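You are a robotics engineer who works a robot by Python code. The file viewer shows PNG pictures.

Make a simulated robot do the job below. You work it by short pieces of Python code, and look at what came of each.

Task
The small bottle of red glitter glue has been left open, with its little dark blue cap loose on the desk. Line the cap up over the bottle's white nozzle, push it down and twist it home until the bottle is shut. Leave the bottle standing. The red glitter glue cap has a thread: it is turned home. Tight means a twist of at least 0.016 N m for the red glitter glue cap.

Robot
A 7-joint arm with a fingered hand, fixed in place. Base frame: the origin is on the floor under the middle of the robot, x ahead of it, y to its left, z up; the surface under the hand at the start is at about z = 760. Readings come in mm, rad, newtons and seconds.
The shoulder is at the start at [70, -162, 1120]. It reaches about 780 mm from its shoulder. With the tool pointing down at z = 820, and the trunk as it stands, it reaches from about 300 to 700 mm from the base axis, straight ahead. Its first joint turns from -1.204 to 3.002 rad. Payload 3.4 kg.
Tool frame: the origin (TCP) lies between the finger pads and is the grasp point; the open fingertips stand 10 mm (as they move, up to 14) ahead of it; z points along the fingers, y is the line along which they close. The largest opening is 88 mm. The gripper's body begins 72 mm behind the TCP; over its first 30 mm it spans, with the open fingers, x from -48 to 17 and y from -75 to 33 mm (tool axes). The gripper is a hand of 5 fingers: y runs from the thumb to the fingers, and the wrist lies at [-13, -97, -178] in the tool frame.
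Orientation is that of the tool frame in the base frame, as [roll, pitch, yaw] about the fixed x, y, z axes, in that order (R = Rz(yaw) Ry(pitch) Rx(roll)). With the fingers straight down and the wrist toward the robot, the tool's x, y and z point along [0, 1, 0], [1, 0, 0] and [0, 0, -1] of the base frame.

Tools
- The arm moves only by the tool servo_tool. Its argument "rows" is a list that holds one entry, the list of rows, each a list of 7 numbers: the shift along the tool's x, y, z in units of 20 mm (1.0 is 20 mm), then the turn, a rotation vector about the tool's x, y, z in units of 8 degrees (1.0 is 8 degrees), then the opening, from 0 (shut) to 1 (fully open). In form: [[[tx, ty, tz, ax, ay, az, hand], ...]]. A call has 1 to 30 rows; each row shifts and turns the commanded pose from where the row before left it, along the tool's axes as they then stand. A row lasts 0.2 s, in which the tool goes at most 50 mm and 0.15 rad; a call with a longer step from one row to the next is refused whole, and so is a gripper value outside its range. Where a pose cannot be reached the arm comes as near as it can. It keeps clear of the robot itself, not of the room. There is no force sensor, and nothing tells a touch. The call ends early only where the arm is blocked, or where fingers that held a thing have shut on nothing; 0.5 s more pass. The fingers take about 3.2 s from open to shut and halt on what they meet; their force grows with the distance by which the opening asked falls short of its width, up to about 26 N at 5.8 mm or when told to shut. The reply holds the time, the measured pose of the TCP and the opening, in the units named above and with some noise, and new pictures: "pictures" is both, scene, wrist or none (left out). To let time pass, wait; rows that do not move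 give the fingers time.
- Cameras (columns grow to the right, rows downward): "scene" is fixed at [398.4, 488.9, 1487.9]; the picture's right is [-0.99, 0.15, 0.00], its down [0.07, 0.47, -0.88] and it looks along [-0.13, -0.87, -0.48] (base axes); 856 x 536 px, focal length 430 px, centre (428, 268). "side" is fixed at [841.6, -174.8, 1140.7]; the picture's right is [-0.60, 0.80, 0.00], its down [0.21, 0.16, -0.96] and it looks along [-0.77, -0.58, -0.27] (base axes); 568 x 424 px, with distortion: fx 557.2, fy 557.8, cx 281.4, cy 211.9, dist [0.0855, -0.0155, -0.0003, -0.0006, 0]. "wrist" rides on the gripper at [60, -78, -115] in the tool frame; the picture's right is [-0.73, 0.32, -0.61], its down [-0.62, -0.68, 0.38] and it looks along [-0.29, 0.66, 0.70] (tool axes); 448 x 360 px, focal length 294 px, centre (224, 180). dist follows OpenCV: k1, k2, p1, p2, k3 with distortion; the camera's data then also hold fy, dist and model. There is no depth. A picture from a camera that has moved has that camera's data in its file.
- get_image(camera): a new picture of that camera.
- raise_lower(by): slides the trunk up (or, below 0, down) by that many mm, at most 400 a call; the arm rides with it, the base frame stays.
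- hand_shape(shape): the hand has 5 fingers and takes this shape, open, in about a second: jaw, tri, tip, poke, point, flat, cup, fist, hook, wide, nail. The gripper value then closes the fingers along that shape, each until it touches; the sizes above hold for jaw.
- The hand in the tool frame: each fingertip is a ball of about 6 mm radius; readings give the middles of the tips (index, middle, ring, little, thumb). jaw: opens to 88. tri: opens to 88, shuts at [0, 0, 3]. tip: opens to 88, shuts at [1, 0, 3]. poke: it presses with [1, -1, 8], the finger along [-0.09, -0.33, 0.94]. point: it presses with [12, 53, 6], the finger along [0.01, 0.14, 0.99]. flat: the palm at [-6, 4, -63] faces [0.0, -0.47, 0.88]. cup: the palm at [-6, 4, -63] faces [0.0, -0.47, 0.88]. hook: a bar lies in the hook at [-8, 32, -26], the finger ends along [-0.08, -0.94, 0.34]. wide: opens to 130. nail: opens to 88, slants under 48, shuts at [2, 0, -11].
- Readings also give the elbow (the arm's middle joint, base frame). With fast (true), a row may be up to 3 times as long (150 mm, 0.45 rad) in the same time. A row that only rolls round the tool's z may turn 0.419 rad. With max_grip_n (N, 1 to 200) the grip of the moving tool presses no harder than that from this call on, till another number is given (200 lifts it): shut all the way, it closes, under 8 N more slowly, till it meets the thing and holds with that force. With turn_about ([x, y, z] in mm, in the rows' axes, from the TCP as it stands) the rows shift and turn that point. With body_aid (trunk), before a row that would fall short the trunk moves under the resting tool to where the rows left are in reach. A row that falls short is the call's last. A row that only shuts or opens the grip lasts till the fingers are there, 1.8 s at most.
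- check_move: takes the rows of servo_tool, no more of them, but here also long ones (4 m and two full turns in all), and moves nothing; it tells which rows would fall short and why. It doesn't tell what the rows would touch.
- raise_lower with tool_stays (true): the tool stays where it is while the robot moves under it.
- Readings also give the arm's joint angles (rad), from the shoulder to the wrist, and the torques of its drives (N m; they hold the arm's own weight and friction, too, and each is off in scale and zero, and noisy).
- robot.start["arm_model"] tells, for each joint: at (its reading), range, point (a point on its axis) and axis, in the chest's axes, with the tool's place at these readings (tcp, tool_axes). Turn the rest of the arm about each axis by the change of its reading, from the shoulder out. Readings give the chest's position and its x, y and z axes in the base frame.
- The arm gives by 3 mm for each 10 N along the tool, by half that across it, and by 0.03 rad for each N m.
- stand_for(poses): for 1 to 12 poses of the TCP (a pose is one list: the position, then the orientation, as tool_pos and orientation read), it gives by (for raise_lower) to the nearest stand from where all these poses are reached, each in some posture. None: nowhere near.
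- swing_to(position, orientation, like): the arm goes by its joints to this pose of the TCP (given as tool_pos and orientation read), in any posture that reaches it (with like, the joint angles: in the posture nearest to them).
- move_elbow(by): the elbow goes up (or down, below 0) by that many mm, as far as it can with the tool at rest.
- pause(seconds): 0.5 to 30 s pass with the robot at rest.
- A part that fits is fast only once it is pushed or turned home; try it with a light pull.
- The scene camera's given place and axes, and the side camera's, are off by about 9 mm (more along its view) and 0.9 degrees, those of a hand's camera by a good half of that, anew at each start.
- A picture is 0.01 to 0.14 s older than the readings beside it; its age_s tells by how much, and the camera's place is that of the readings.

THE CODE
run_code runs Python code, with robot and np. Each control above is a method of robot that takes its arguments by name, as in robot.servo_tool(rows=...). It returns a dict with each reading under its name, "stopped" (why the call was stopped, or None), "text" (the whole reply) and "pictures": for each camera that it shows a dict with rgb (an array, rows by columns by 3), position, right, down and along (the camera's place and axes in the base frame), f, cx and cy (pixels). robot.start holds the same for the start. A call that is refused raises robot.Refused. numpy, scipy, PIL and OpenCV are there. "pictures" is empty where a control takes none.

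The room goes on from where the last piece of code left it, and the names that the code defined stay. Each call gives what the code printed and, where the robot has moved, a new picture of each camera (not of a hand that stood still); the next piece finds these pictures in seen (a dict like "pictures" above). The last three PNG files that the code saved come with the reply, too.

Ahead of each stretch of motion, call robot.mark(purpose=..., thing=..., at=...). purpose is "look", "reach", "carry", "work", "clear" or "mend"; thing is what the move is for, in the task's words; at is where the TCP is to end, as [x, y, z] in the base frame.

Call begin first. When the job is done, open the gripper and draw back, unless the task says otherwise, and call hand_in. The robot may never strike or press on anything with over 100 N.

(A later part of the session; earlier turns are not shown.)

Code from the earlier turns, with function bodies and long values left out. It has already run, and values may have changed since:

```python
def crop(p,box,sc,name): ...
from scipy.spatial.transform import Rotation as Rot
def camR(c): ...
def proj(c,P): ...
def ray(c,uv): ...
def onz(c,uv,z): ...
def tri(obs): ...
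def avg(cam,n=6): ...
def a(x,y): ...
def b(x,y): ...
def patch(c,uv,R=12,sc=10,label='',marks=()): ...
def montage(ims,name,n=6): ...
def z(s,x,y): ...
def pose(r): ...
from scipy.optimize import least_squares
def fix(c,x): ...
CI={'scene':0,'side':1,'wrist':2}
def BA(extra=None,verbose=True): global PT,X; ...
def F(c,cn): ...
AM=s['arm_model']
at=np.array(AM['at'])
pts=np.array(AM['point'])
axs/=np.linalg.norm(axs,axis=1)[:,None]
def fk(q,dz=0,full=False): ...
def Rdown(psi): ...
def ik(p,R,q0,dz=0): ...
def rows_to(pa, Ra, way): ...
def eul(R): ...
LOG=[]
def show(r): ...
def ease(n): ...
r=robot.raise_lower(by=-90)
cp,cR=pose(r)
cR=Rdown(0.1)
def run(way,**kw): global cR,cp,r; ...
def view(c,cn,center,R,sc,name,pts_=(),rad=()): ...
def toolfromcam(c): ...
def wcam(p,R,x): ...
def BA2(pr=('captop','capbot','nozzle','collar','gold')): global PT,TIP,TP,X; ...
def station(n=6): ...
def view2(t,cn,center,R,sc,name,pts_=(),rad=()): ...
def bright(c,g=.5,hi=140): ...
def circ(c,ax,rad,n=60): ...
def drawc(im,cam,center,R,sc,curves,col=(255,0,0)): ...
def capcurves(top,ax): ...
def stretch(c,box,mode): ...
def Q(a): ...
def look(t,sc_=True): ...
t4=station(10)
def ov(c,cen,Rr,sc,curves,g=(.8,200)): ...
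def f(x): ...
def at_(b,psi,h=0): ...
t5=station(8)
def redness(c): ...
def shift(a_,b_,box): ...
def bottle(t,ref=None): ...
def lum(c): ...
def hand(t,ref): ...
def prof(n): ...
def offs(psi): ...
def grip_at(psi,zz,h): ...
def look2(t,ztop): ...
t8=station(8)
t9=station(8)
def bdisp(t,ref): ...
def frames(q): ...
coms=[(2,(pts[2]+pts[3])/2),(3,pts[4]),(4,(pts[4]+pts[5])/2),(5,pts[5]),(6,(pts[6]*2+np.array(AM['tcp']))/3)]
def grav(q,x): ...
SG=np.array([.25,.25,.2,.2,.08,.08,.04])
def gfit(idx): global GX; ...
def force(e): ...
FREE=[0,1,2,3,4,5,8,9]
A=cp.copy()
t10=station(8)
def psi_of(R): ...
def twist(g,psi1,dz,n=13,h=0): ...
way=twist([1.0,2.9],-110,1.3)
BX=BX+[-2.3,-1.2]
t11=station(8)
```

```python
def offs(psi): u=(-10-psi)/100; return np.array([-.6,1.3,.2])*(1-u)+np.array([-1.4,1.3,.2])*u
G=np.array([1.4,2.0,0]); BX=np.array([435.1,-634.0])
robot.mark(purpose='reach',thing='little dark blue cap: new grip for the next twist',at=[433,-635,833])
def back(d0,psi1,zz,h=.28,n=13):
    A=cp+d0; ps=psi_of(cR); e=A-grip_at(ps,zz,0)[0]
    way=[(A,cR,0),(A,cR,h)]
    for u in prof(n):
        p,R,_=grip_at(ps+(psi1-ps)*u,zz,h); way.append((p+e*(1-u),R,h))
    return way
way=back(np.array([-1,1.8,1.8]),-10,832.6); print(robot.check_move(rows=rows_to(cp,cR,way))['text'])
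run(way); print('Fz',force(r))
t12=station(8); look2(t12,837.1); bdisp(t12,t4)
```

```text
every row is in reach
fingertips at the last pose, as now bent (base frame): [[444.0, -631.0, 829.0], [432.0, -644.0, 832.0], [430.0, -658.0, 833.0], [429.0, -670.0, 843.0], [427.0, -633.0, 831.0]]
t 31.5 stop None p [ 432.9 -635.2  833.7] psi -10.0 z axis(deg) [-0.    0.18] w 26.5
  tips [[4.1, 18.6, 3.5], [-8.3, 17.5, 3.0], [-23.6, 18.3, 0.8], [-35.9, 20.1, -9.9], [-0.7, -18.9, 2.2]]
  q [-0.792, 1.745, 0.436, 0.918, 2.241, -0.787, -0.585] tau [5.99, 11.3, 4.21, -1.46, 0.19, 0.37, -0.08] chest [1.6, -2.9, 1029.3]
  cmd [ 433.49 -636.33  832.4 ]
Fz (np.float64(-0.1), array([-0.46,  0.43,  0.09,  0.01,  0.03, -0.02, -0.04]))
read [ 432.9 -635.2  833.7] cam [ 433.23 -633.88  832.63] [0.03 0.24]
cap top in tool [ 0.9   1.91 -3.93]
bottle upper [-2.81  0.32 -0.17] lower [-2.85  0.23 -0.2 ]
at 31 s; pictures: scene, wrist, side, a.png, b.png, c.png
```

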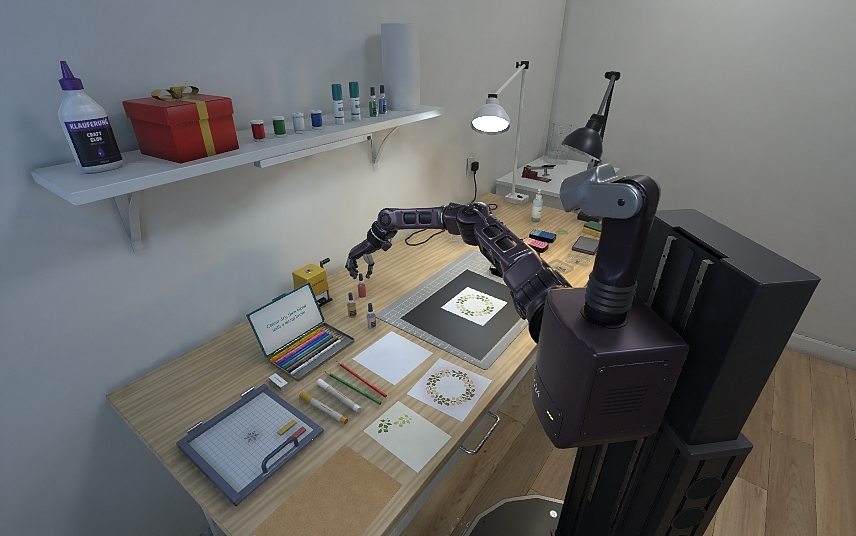

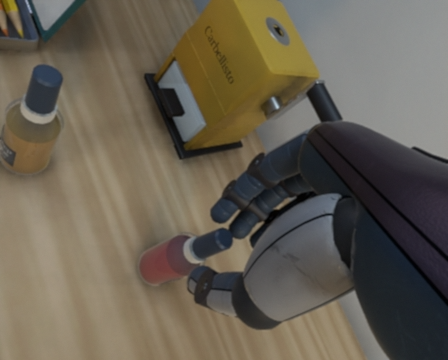

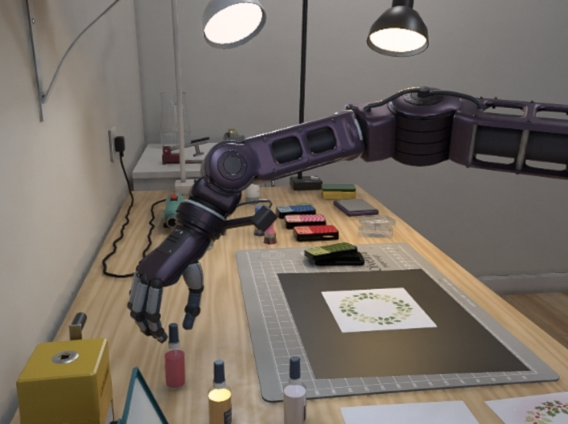

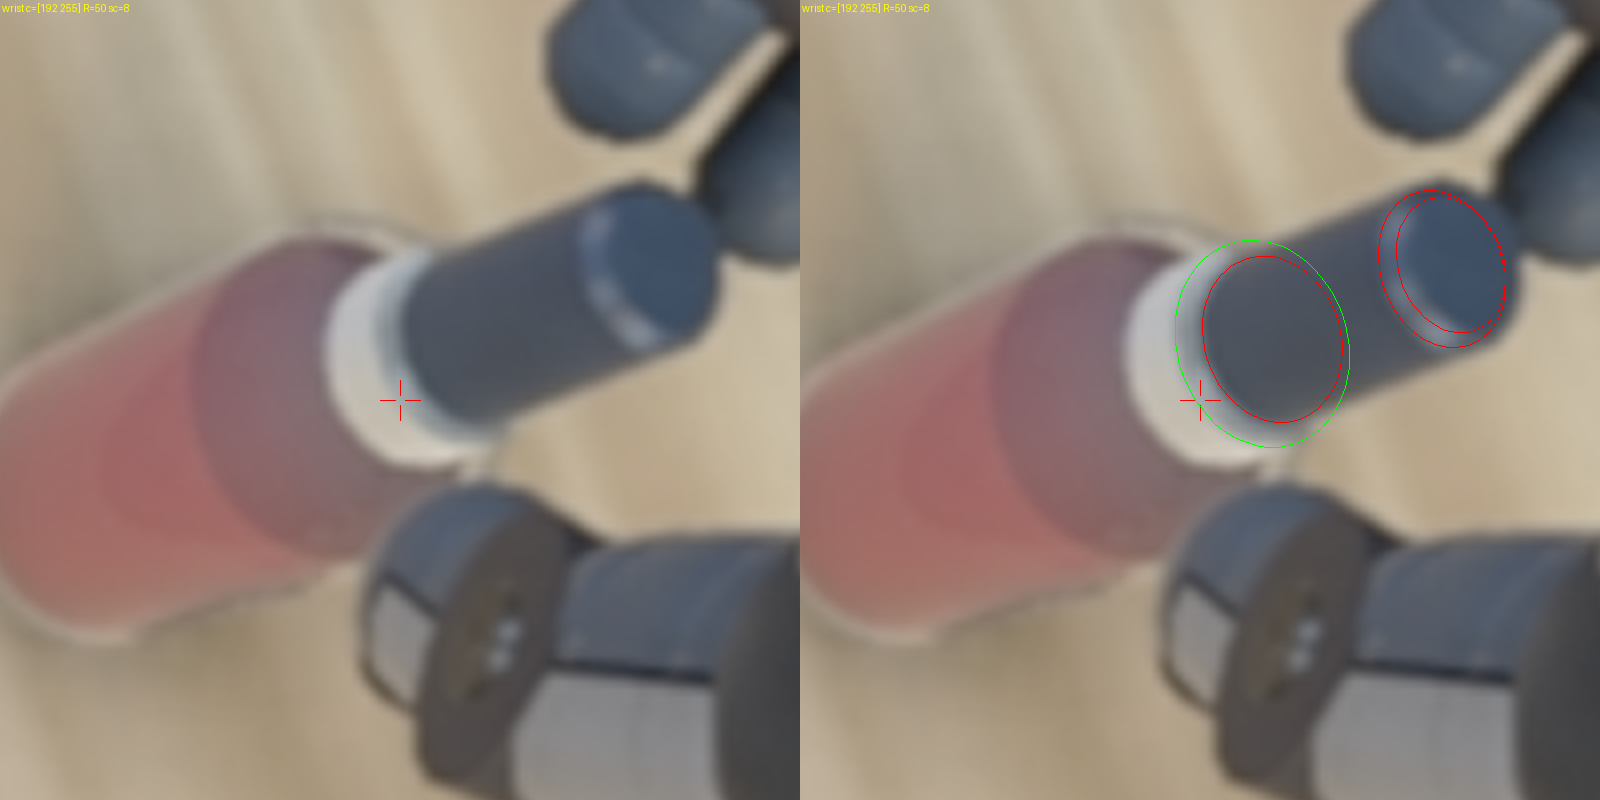

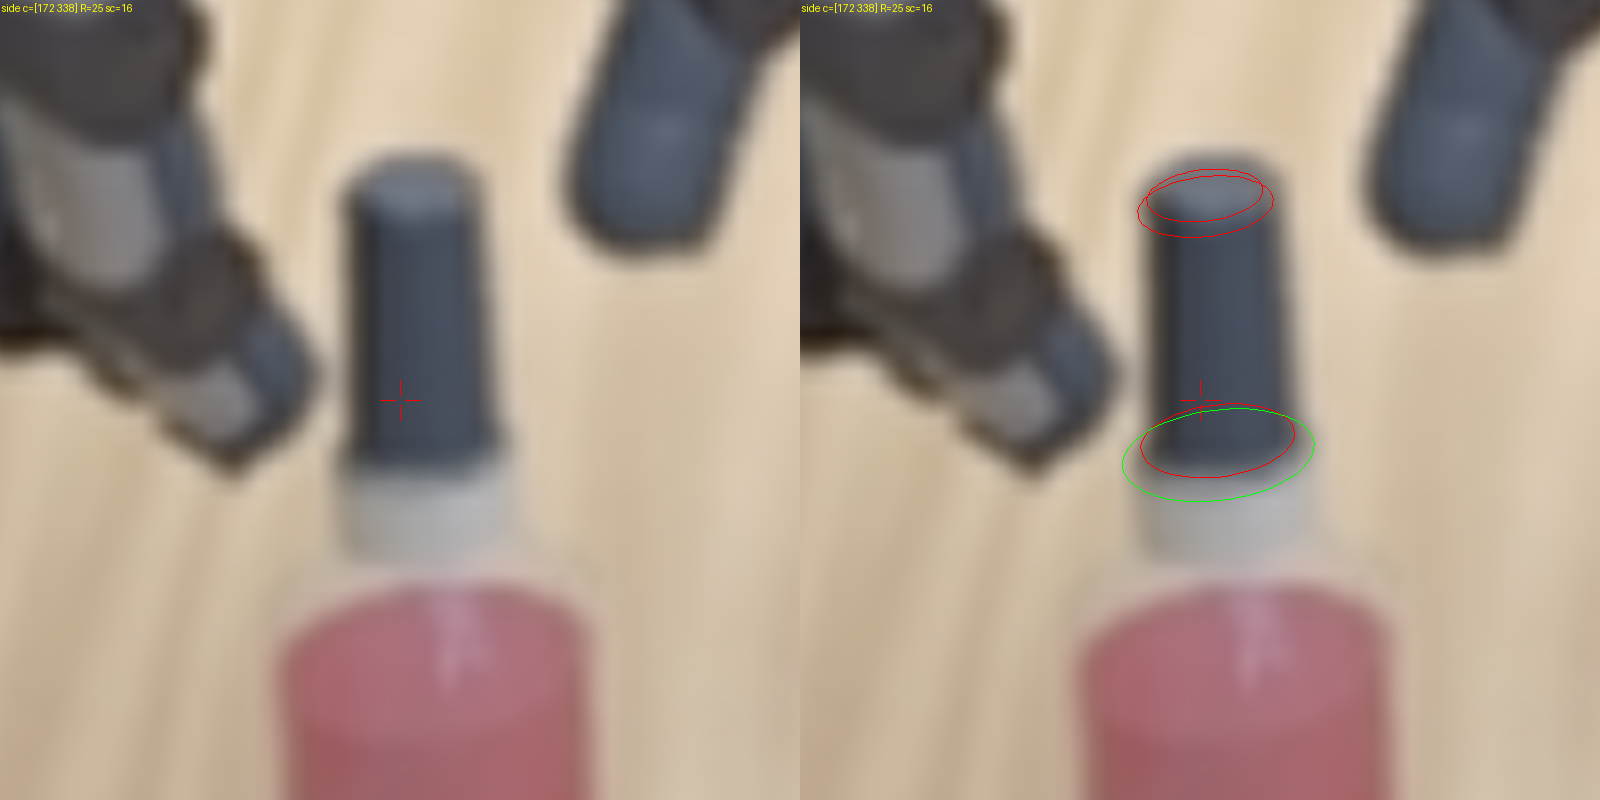

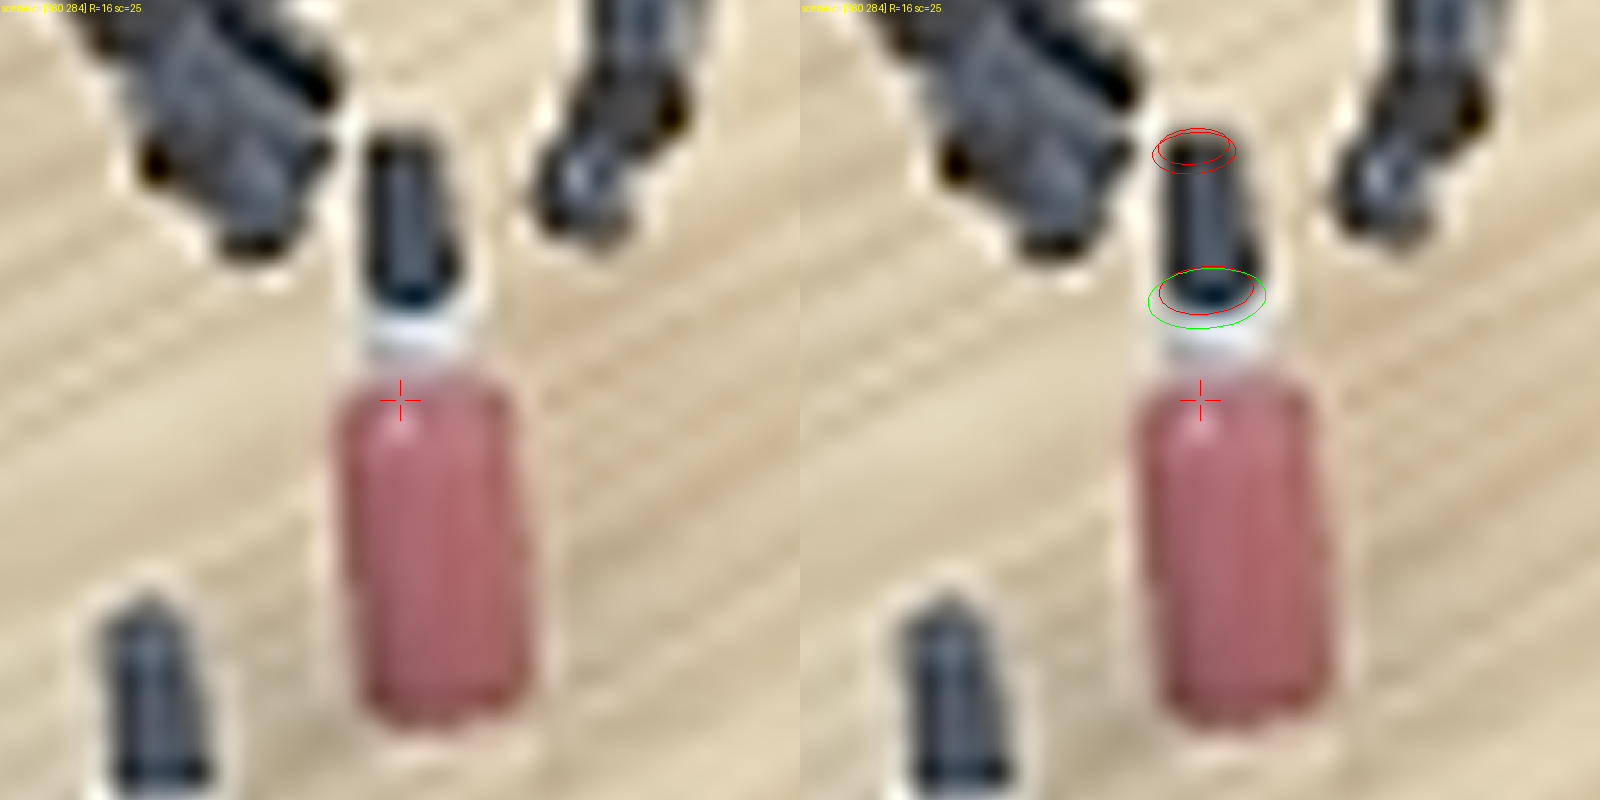

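```python
from scipy.ndimage import map_coordinates, gaussian_filter1d
def edge(img,p,n,W=3):
    s_=np.arange(-W,W+.01,.1); pr=np.array([map_coordinates(img[...,k],[p[1]+s_*n[1],p[0]+s_*n[0]],order=1) for k in range(3)]).T
    g=np.linalg.norm(gaussian_filter1d(pr,5,axis=0,order=1,mode='nearest'),axis=1); i=np.argmax(g); return p+n*s_[i],g[i]
def fitcap(t,xy0,zc=810.5,draw=False):
    c=t['C']['wrist']; img=c['rgbf']; x=np.array([*xy0,817.5,837.5,6.9,5.6,4.3])
    def model(x):
        a0=np.arctan2(c['position'][1]-x[1],c['position'][0]-x[0]); P=[];N=[]
        for zz,rr,ang in[(zc,x[4],np.linspace(-60,60,15)),(x[2],x[5],np.linspace(-70,70,15)),(x[3],x[6],np.linspace(110,250,15))]:
            f=lambda A:proj(c,np.c_[x[0]+rr*np.cos(A),x[1]+rr*np.sin(A),np.full(len(A),zz)]); A=a0+np.radians(ang); p=f(A); d=f(A+.01)-p; P+=list(p); N+=list(d[:,::-1]*[1,-1]/np.linalg.norm(d,axis=1)[:,None])
        for sg in(-1,1):
            u=np.linspace(.35,.85,6); rr=x[5]-.7*u; A=a0+sg*np.radians(89); p=proj(c,np.c_[x[0]+rr*np.cos(A),x[1]+rr*np.sin(A),x[2]+u*(x[3]-x[2])]); d=p[-1]-p[0]; P+=list(p); N+=[d[::-1]*[1,-1]/np.linalg.norm(d)]*6
        return np.array(P),np.array(N)
    for W in(4,3,2,2):
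        P,N=model(x); E=np.array([edge(img,p,n,W)[0] for p,n in zip(P,N)])
        o=least_squares(lambda x:np.r_[((model(x)[0]-E)*N).sum(1),(x[4:]-[6.9,5.6,4.3])*20],x,loss='cauchy',f_scale=.4); x=o.x
    cen=np.round(proj(c,[x[0],x[1],822])[0]); p,R=t['T']
    print('fit',x,'rms',np.median(np.abs(o.fun)).round(2),'tool',R.T@(np.r_[x[:2],x[3]]-p))
    return patch(bright(c,.7,200),cen,R=35,sc=6,marks=[(*e,.2) for e in E])
montage([fitcap(t8,[436.5,-633.2]),fitcap(t12,BX),fitcap(t8,PT['gold'][:2]),fitcap(t12,PT['gold'][:2]),fitcap(t5,PT['gold'][:2])],'a.png',3)
```

```text
fit [ 435.81 -632.47  818.66  839.89    6.9     5.84    4.3 ] rms 0.1 tool [ 2.57  1.12 -7.12]
fit [ 434.64 -633.44  818.31  839.59    6.9     5.95    4.3 ] rms 0.1 tool [ 1.38  1.36 -6.42]
fit [ 461.24 -533.93  817.24  838.26    6.9     5.9     4.3 ] rms 0.1 tool [103.65  12.94  -5.23]
fit [ 463.48 -533.19  817.42  838.63    6.9     5.96    4.3 ] rms 0.1 tool [105.1   12.45  -5.09]
fit [ 462.31 -533.89  817.19  838.24    6.9     5.94    4.3 ] rms 0.1 tool [98.94  7.94 -3.75]
at 31 s; pictures: a.png
```

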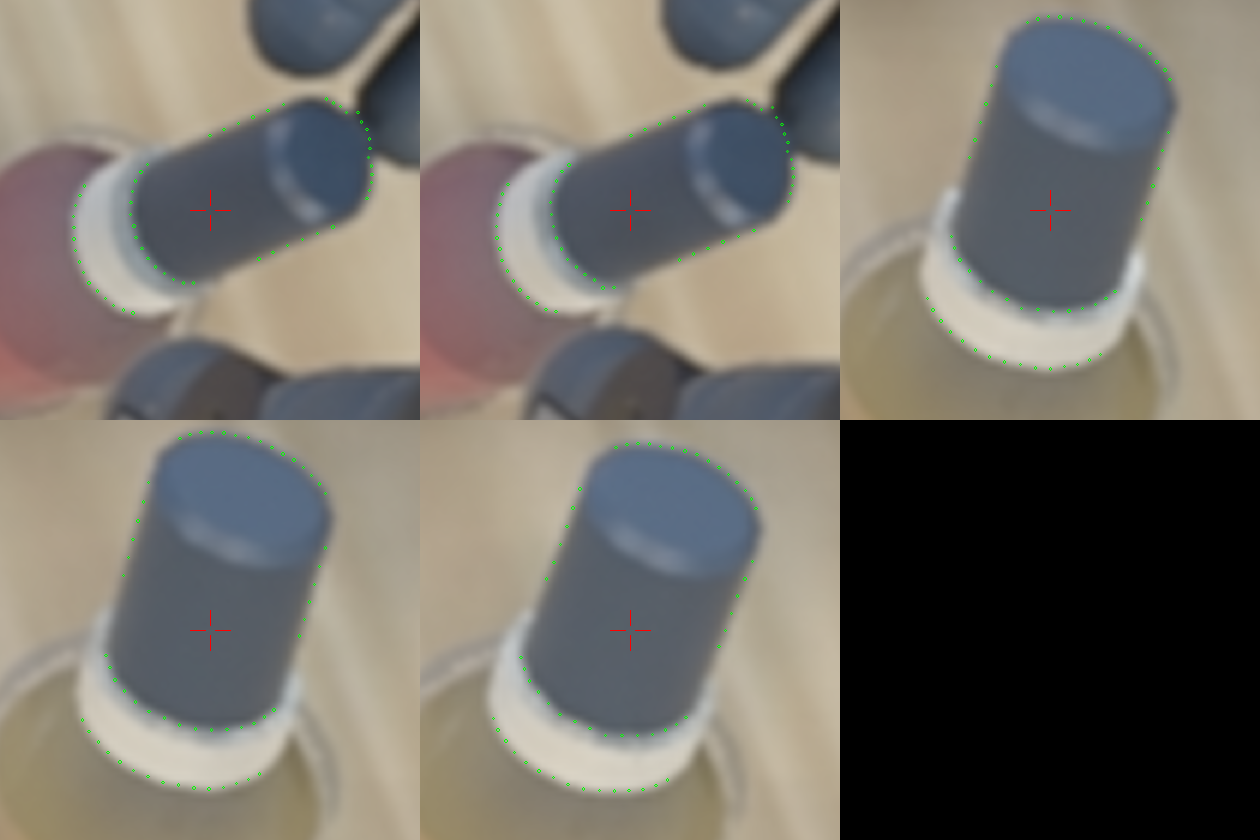

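```python
def twist(g,psi1,d,n=13,h=0):
    g=np.r_[g,0]; ps=psi_of(cR); c0=cp+cR@g; way=[]
    for u in prof(n):
        R=Rdown(ps+(psi1-ps)*u); way.append((c0+np.array(d)*u-R@g,R,h))
    return way
FREE.append(12); gfit(FREE)
robot.mark(purpose='work',thing='little dark blue cap: press and twist it home clockwise',at=[435,-631,830])
A=cp.copy(); run([(A,cR,0)]+[(A-[0,0,dz],cR,0) for dz in(1.4,2.8)],max_grip_n=14); print('Fz',force(r))
t13=station(6); look2(t13,837.5); up_,lo_=bdisp(t13,t12)
```

```text
t 33.6 stop None p [ 432.8 -634.2  832.7] psi -10.1 z axis(deg) [0.12 0.15] w 3.3
  tips [[7.4, 5.2, 4.1], [-8.6, 4.8, 1.7], [-23.6, 0.6, 0.0], [-36.2, 2.0, -10.1], [-1.7, -8.5, 1.2]]
  q [-0.796, 1.745, 0.435, 0.92, 2.241, -0.782, -0.581] tau [5.81, 9.36, 3.08, -0.88, -0.04, 0.23, -0.02] chest [1.1, -2.4, 1029.4]
  cmd [ 433.49 -636.33  829.6 ]
Fz (np.float64(3.0), array([ 0.57, -0.49, -0.11,  0.27, -0.05,  0.08,  0.05]))
read [ 432.8 -634.2  832.7] cam [ 433.52 -633.67  831.4 ] [0.24 0.06]
cap top in tool [ 0.29  1.94 -5.44]
bottle upper [-4.24 -0.45  1.1 ] lower [-6.29 -0.55  1.15]
at 34 s; pictures: scene, wrist, side, a.png, b.png, c.png
```

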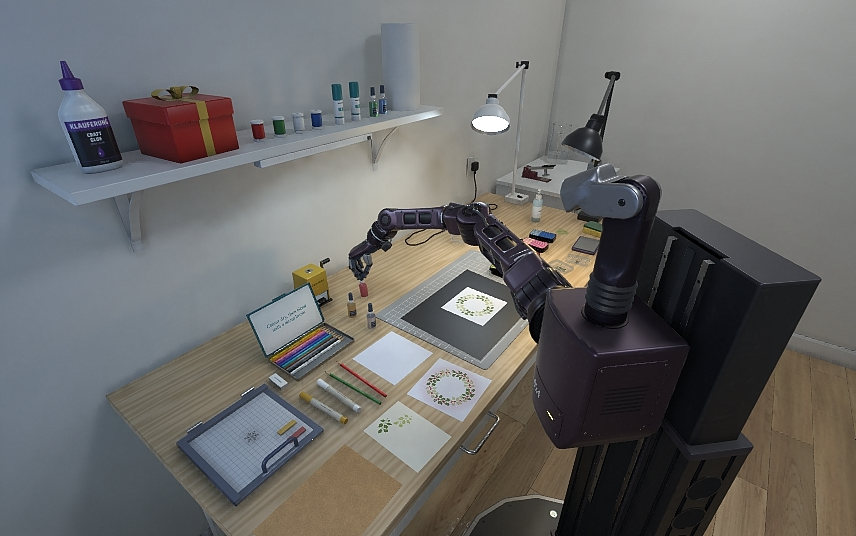

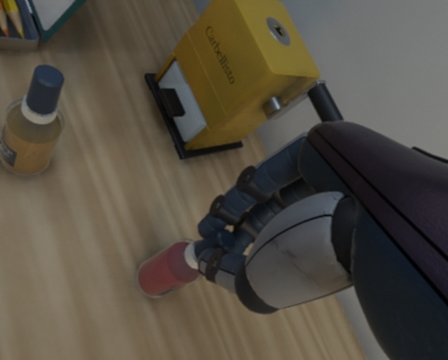

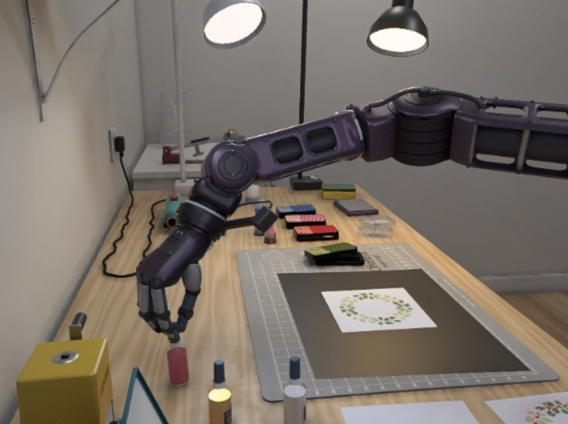

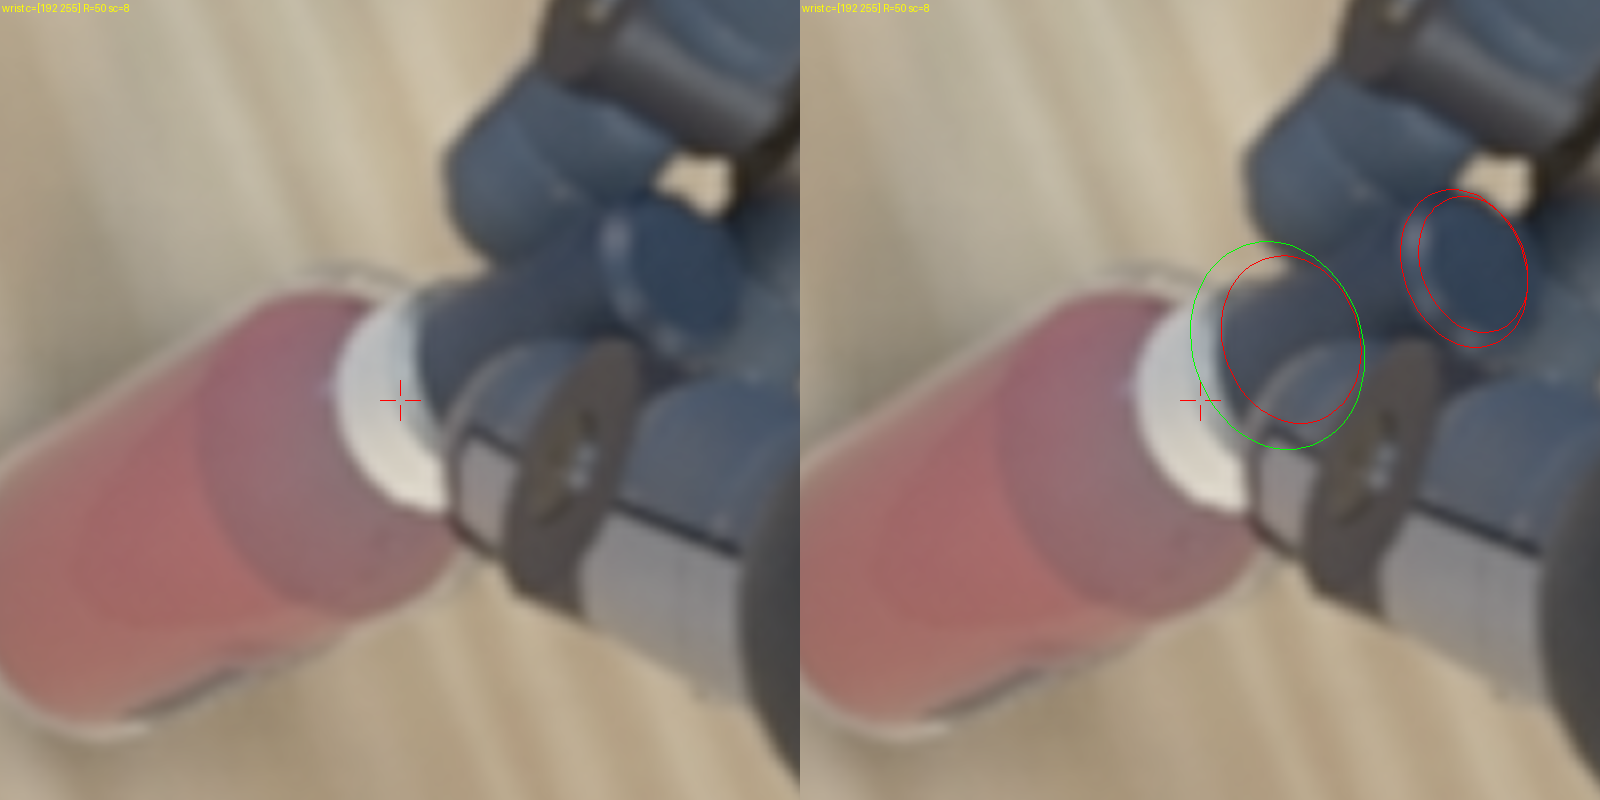

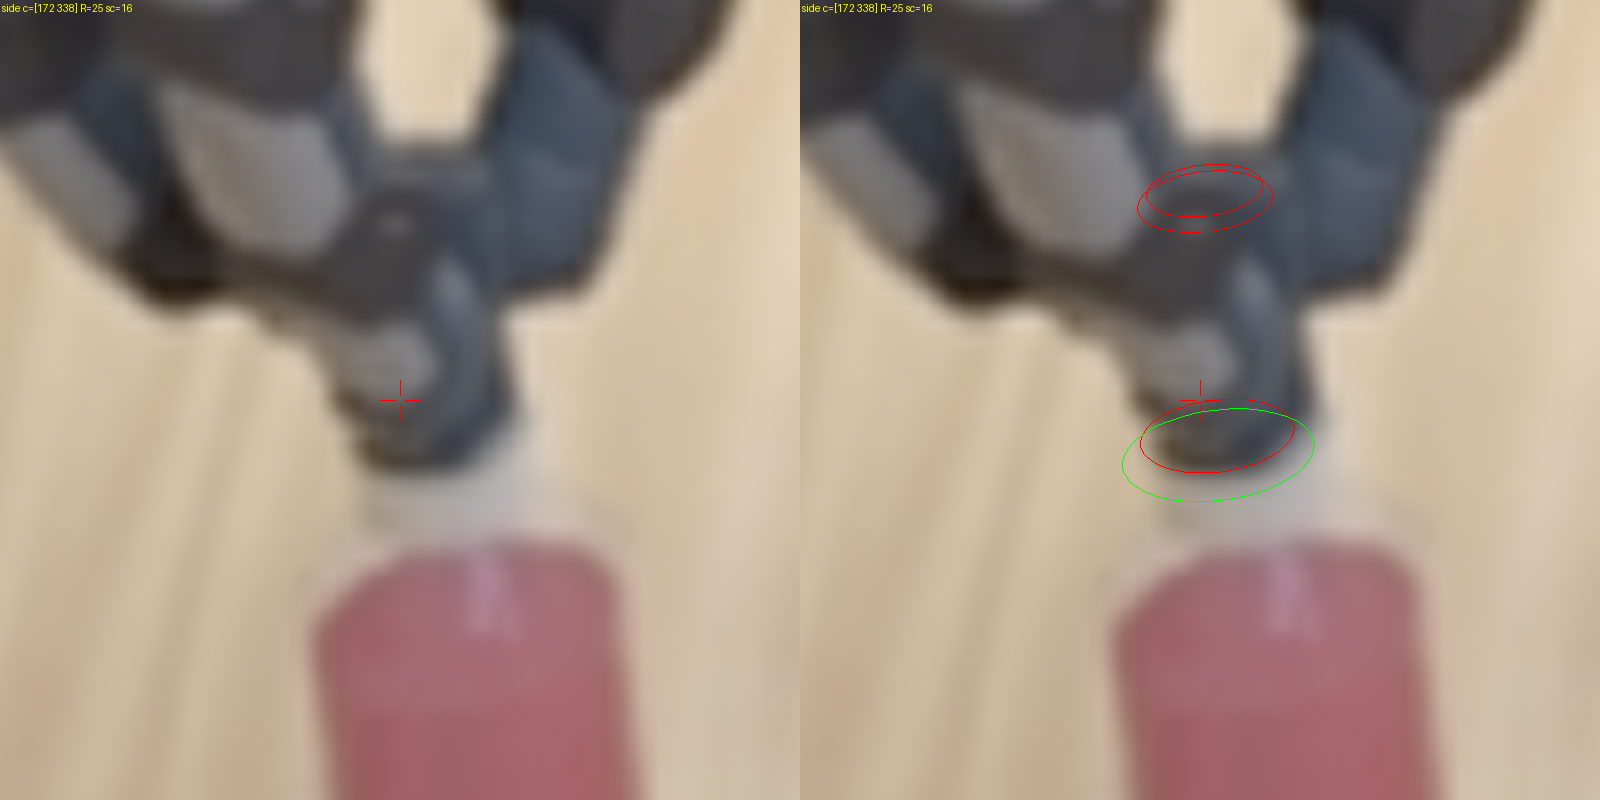

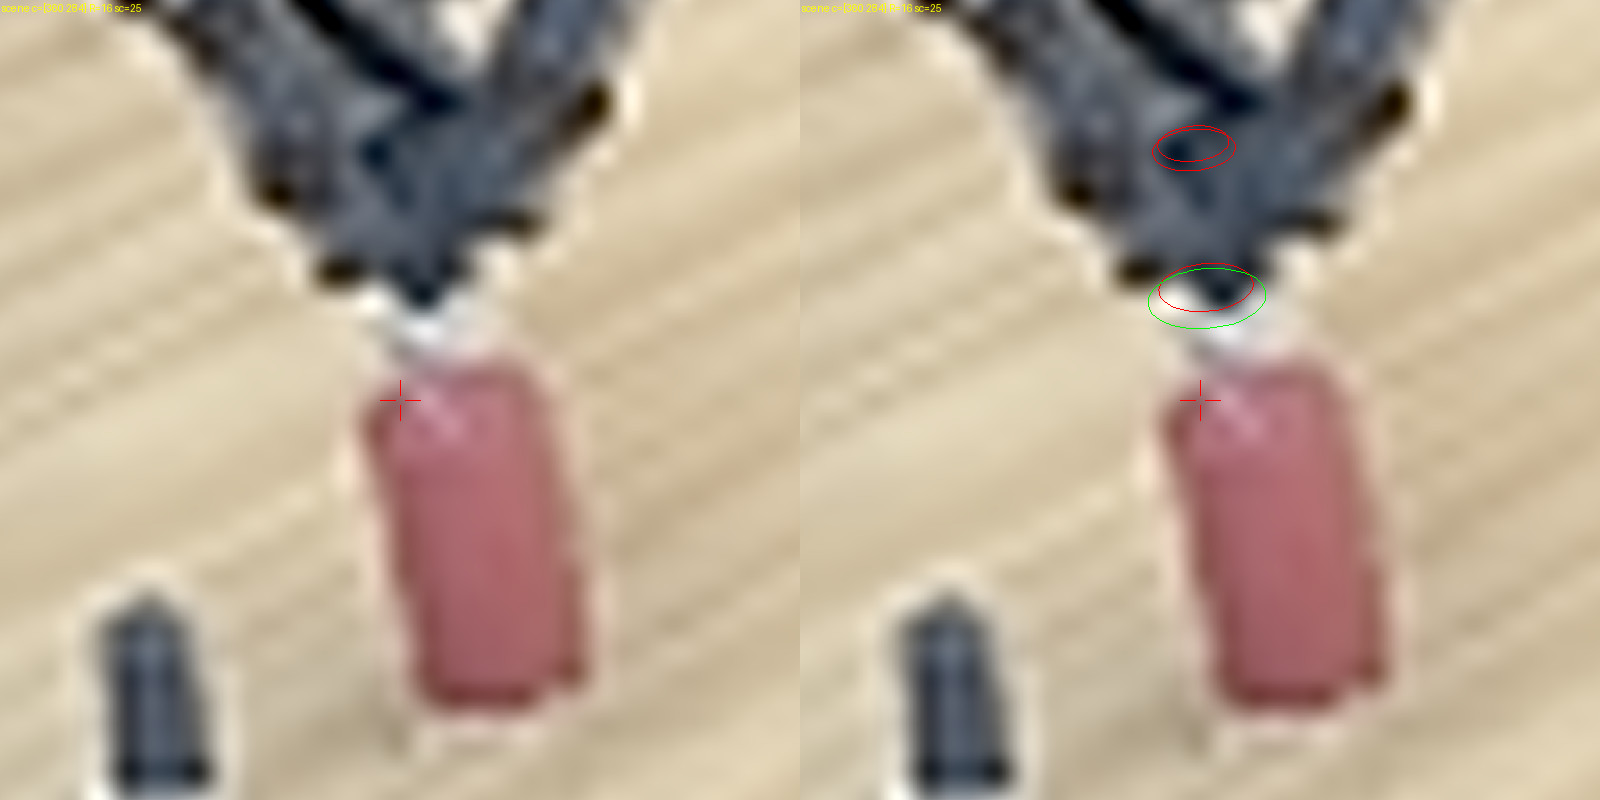

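```python
from scipy.spatial import ConvexHull
from skimage import measure
```

```text
Traceback (most recent call last):
  File "code30", line 3, in <module>
    from skimage import measure
ModuleNotFoundError: No module named 'skimage'
at 34 s; pictures: none, as the robot has not moved
```

```python
from scipy.spatial import ConvexHull
def hull(c,x,sh):
    b0=np.array([x[0],x[1],x[4]]); ax=np.array([x[2],x[3],1.]); ax/=np.linalg.norm(ax)
    P=np.vstack([circ(b0+ax*h_,ax,r_,40)[:-1] for h_,r_ in[(sh[1],sh[0]-1.5),(sh[1]+2,sh[0]),(sh[2],sh[0])]]); uv=proj(c,P); return uv[ConvexHull(uv).vertices]
def sdist(H,E):
    d=np.roll(H,-1,0)-H; n=d[:,::-1]*[1,-1]/np.linalg.norm(d,axis=1)[:,None]; return ((E[:,None]-H[None])*n[None]).sum(2).max(1)
def rededges(c,H,W,cn):
    rn=redness(c); cen=H.mean(0); d=np.roll(H,-1,0)-H; l=np.linalg.norm(d,axis=1); cs=np.r_[0,np.cumsum(l)]; E=[]
    for s_ in np.linspace(0,cs[-1],60,endpoint=False):
        i=np.searchsorted(cs,s_,'right')-1; p=H[i]+d[i]*(s_-cs[i])/l[i]; n=d[i][::-1]*[1,-1]/l[i]; ss=np.arange(-W,W+.01,.1)
        pr=map_coordinates(rn,[p[1]+ss*n[1],p[0]+ss*n[0]],order=1)
        if pr[0]-pr[-1]<.05: continue
        g=-gaussian_filter1d(pr,6,order=1,mode='nearest'); E.append(p+n*ss[np.argmax(g)])
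    return np.array(E)
SH=np.array([11.3,1.5,44.]); BI={k:np.zeros(2) for k in CI}
def fitb(t,x0,free=False,verbose=True):
    global SH
    x=np.r_[x0,760.3,0,0,0,SH]
    for W in(2,1.3,1):
        cw=lambda x:{**t['C']['wrist'],'position':t['C']['wrist']['position']+x[5:8]}
        cams=lambda x:dict(scene=t['C']['scene'],side=t['C']['side'],wrist=cw(x))
        E={cn:rededges(c,hull(c,x,x[8:])+BI[cn],W*{'scene':1.8,'side':2.5,'wrist':4}[cn],cn)-BI[cn] for cn,c in cams(x).items()}
        f=lambda x:np.r_[np.concatenate([sdist(hull(c,x,x[8:]),E[cn])/{'scene':.4,'side':.3,'wrist':.5}[cn] for cn,c in cams(x).items()]),x[5:8]/.6,(x[4]-760.3-10.5*np.hypot(x[2],x[3]+1e-5))/.05,(x[8:]-SH)/(2 if free else .005),x[2:4]/(.0005 if free else 1)]
        o=least_squares(f,x,loss='soft_l1',f_scale=2,x_scale=[1,1,.02,.02]+[1]*7); x=o.x
    if free: SH=x[8:].copy(); print('shape',SH)
    p,R=t['T']; p=p+x[5:8]; ax=np.array([x[2],x[3],1.]); b0=np.array([x[0],x[1],x[4]]); g=R.T@(b0+ax*69-p); a_=-R.T@ax
    if verbose: print('foot',b0,'lean deg',np.degrees(x[2:4]),'| grip pt in tool',g,'axis in tool',np.degrees(a_[:2]),'| hand',p,'hand-cmd',p-cp,'cost',round(o.cost))
    return dict(foot=b0,lean=x[2:4],g=g,a=a_,p=p)
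fitb(t8,[437.5,-633,0,0],True); fitb(t12,[434.6,-634,0,0],True)
for t,x0 in[(t4,[437.4,-634.3,0,0]),(t8,[437.5,-633,0,0]),(t10,[435,-634,0,0]),(t11,[435,-634,0.02,-.03]),(t12,[434.6,-634,0,0])]: fitb(t,x0)
B13=fitb(t13,[428,-635,.07,0])
```

```text
shape [10.97 -0.31 38.52]
foot [ 437.38 -633.29  760.3 ] lean deg [-0.01 -0.  ] | grip pt in tool [2.63 1.25 2.96] axis in tool [-0.13 -0.16] | hand [ 435.77 -635.73  832.25] hand-cmd [2.28 0.6  2.65] cost 48
shape [11.   -0.22 38.36]
foot [ 434.58 -634.41  760.3 ] lean deg [-0.01  0.  ] | grip pt in tool [1.68 1.41 3.64] axis in tool [-0.21  0.03] | hand [ 432.9  -635.83  832.94] hand-cmd [-0.59  0.5   3.34] cost 37
foot [ 437.46 -634.65  760.39] lean deg [-0.39 -0.32] | grip pt in tool [-3.84 -1.67 21.01] axis in tool [ 1.64 -2.43] | hand [ 438.38 -630.91  850.36] hand-cmd [ 4.9   5.42 20.76] cost 38
foot [ 437.53 -633.2   760.38] lean deg [-0.4  -0.18] | grip pt in tool [2.42 0.94 3.06] axis in tool [0.1  0.21] | hand [ 435.79 -635.69  832.43] hand-cmd [2.3  0.64 2.83] cost 36
foot [ 434.44 -635.15  760.72] lean deg [0.99 2.02] | grip pt in tool [2.4  1.66 1.59] axis in tool [-2.33 -0.96] | hand [ 433.66 -634.87  831.3 ] hand-cmd [0.17 1.46 1.7 ] cost 45
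foot [ 434.57 -634.81  760.71] lean deg [ 1.99 -0.67] | grip pt in tool [2.7  1.66 0.06] axis in tool [-2.34 -0.03] | hand [ 435.   -633.13  829.75] hand-cmd [1.51 3.2  0.15] cost 58
foot [ 434.85 -634.45  760.41] lean deg [-0.55  0.39] | grip pt in tool [2.01 0.77 3.65] axis in tool [-0.49  0.63] | hand [ 433.08 -635.85  833.06] hand-cmd [-0.41  0.48  3.46] cost 30
foot [ 427.36 -635.24  761.17] lean deg [4.65 0.41] | grip pt in tool [ 0.81 -0.57  0.59] axis in tool [-1.34 -4.66] | hand [ 433.38 -635.65  830.76] hand-cmd [-0.11  0.68  1.16] cost 37
at 34 s; pictures: none, as the robot has not moved
```

```python
def rv(a,b):
    a=a/np.linalg.norm(a); b=b/np.linalg.norm(b); v=np.cross(a,b); n=np.linalg.norm(v); return np.zeros(3) if n<1e-9 else v/n*np.arcsin(n)
def twist2(g,a,deg,d,n=14,k=3):
    g=np.array(g,float); a=np.array(a,float)/np.linalg.norm(a); ft=g+69*a; f0=cp+cR@ft; w=rv(cR@a,np.array([0,0,-1.])); drop=10.5*np.linalg.norm(w); way=[]
    for i,u in enumerate(prof(n)):
        v=min(1,(i+1)/k); R=Rot.from_rotvec([0,0,-np.radians(deg*u)]).as_matrix()@Rot.from_rotvec(w*v).as_matrix()@cR
        way.append((f0+np.array(d)*u-[0,0,drop*v]-R@ft,R,0))
    return way
way=twist2([.6,-.2,.6],[-.02,-.083,1],100,[1.2,.7,-1.2]); print(robot.check_move(rows=rows_to(cp,cR,way))['text'])
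run(way); print('Fz',force(r))
BX=B13['foot'][:2].copy()
t14=station(6); look2(t14,837.5); B14=fitb(t14,[*BX,0,0])
```

```text
every row is in reach
fingertips at the last pose, as now bent (base frame): [[432.0, -642.0, 825.0], [417.0, -635.0, 826.0], [405.0, -627.0, 828.0], [393.0, -623.0, 837.0], [429.0, -625.0, 826.0]]
t 36.9 stop None p [ 427.6 -632.8  830.4] psi -110.2 z axis(deg) [-0.47 -4.92] w 1.3
  tips [[7.0, 7.6, 3.8], [-9.8, 4.1, 2.5], [-23.4, -1.3, 0.0], [-36.5, 0.4, -10.2], [-1.8, -6.5, 0.9]]
  q [-1.007, 2.126, 0.297, 1.04, 1.492, -1.23, 1.915] tau [7.59, 5.67, 2.02, -1.8, 0.05, -0.34, -0.14] chest [0.1, -2.2, 1030.7]
  cmd [ 428.11 -635.3   827.76]
Fz (np.float64(5.6), array([-0.38,  0.19, -0.06, -0.16,  0.  , -0.26, -0.04]))
read [ 427.6 -632.8  830.4] cam [ 426.87 -632.04  830.17] [-0.58 -5.  ]
cap top in tool [ 1.25  3.2  -6.95]
foot [ 428.02 -634.74  760.94] lean deg [-3.31 -1.28] | grip pt in tool [-0.68  3.33 -2.14] axis in tool [ 1.45 -7.18] | hand [ 425.79 -633.59  827.54] hand-cmd [-2.32  1.71 -0.21] cost 51
at 37 s; pictures: scene, wrist, side, a.png, b.png, c.png
```

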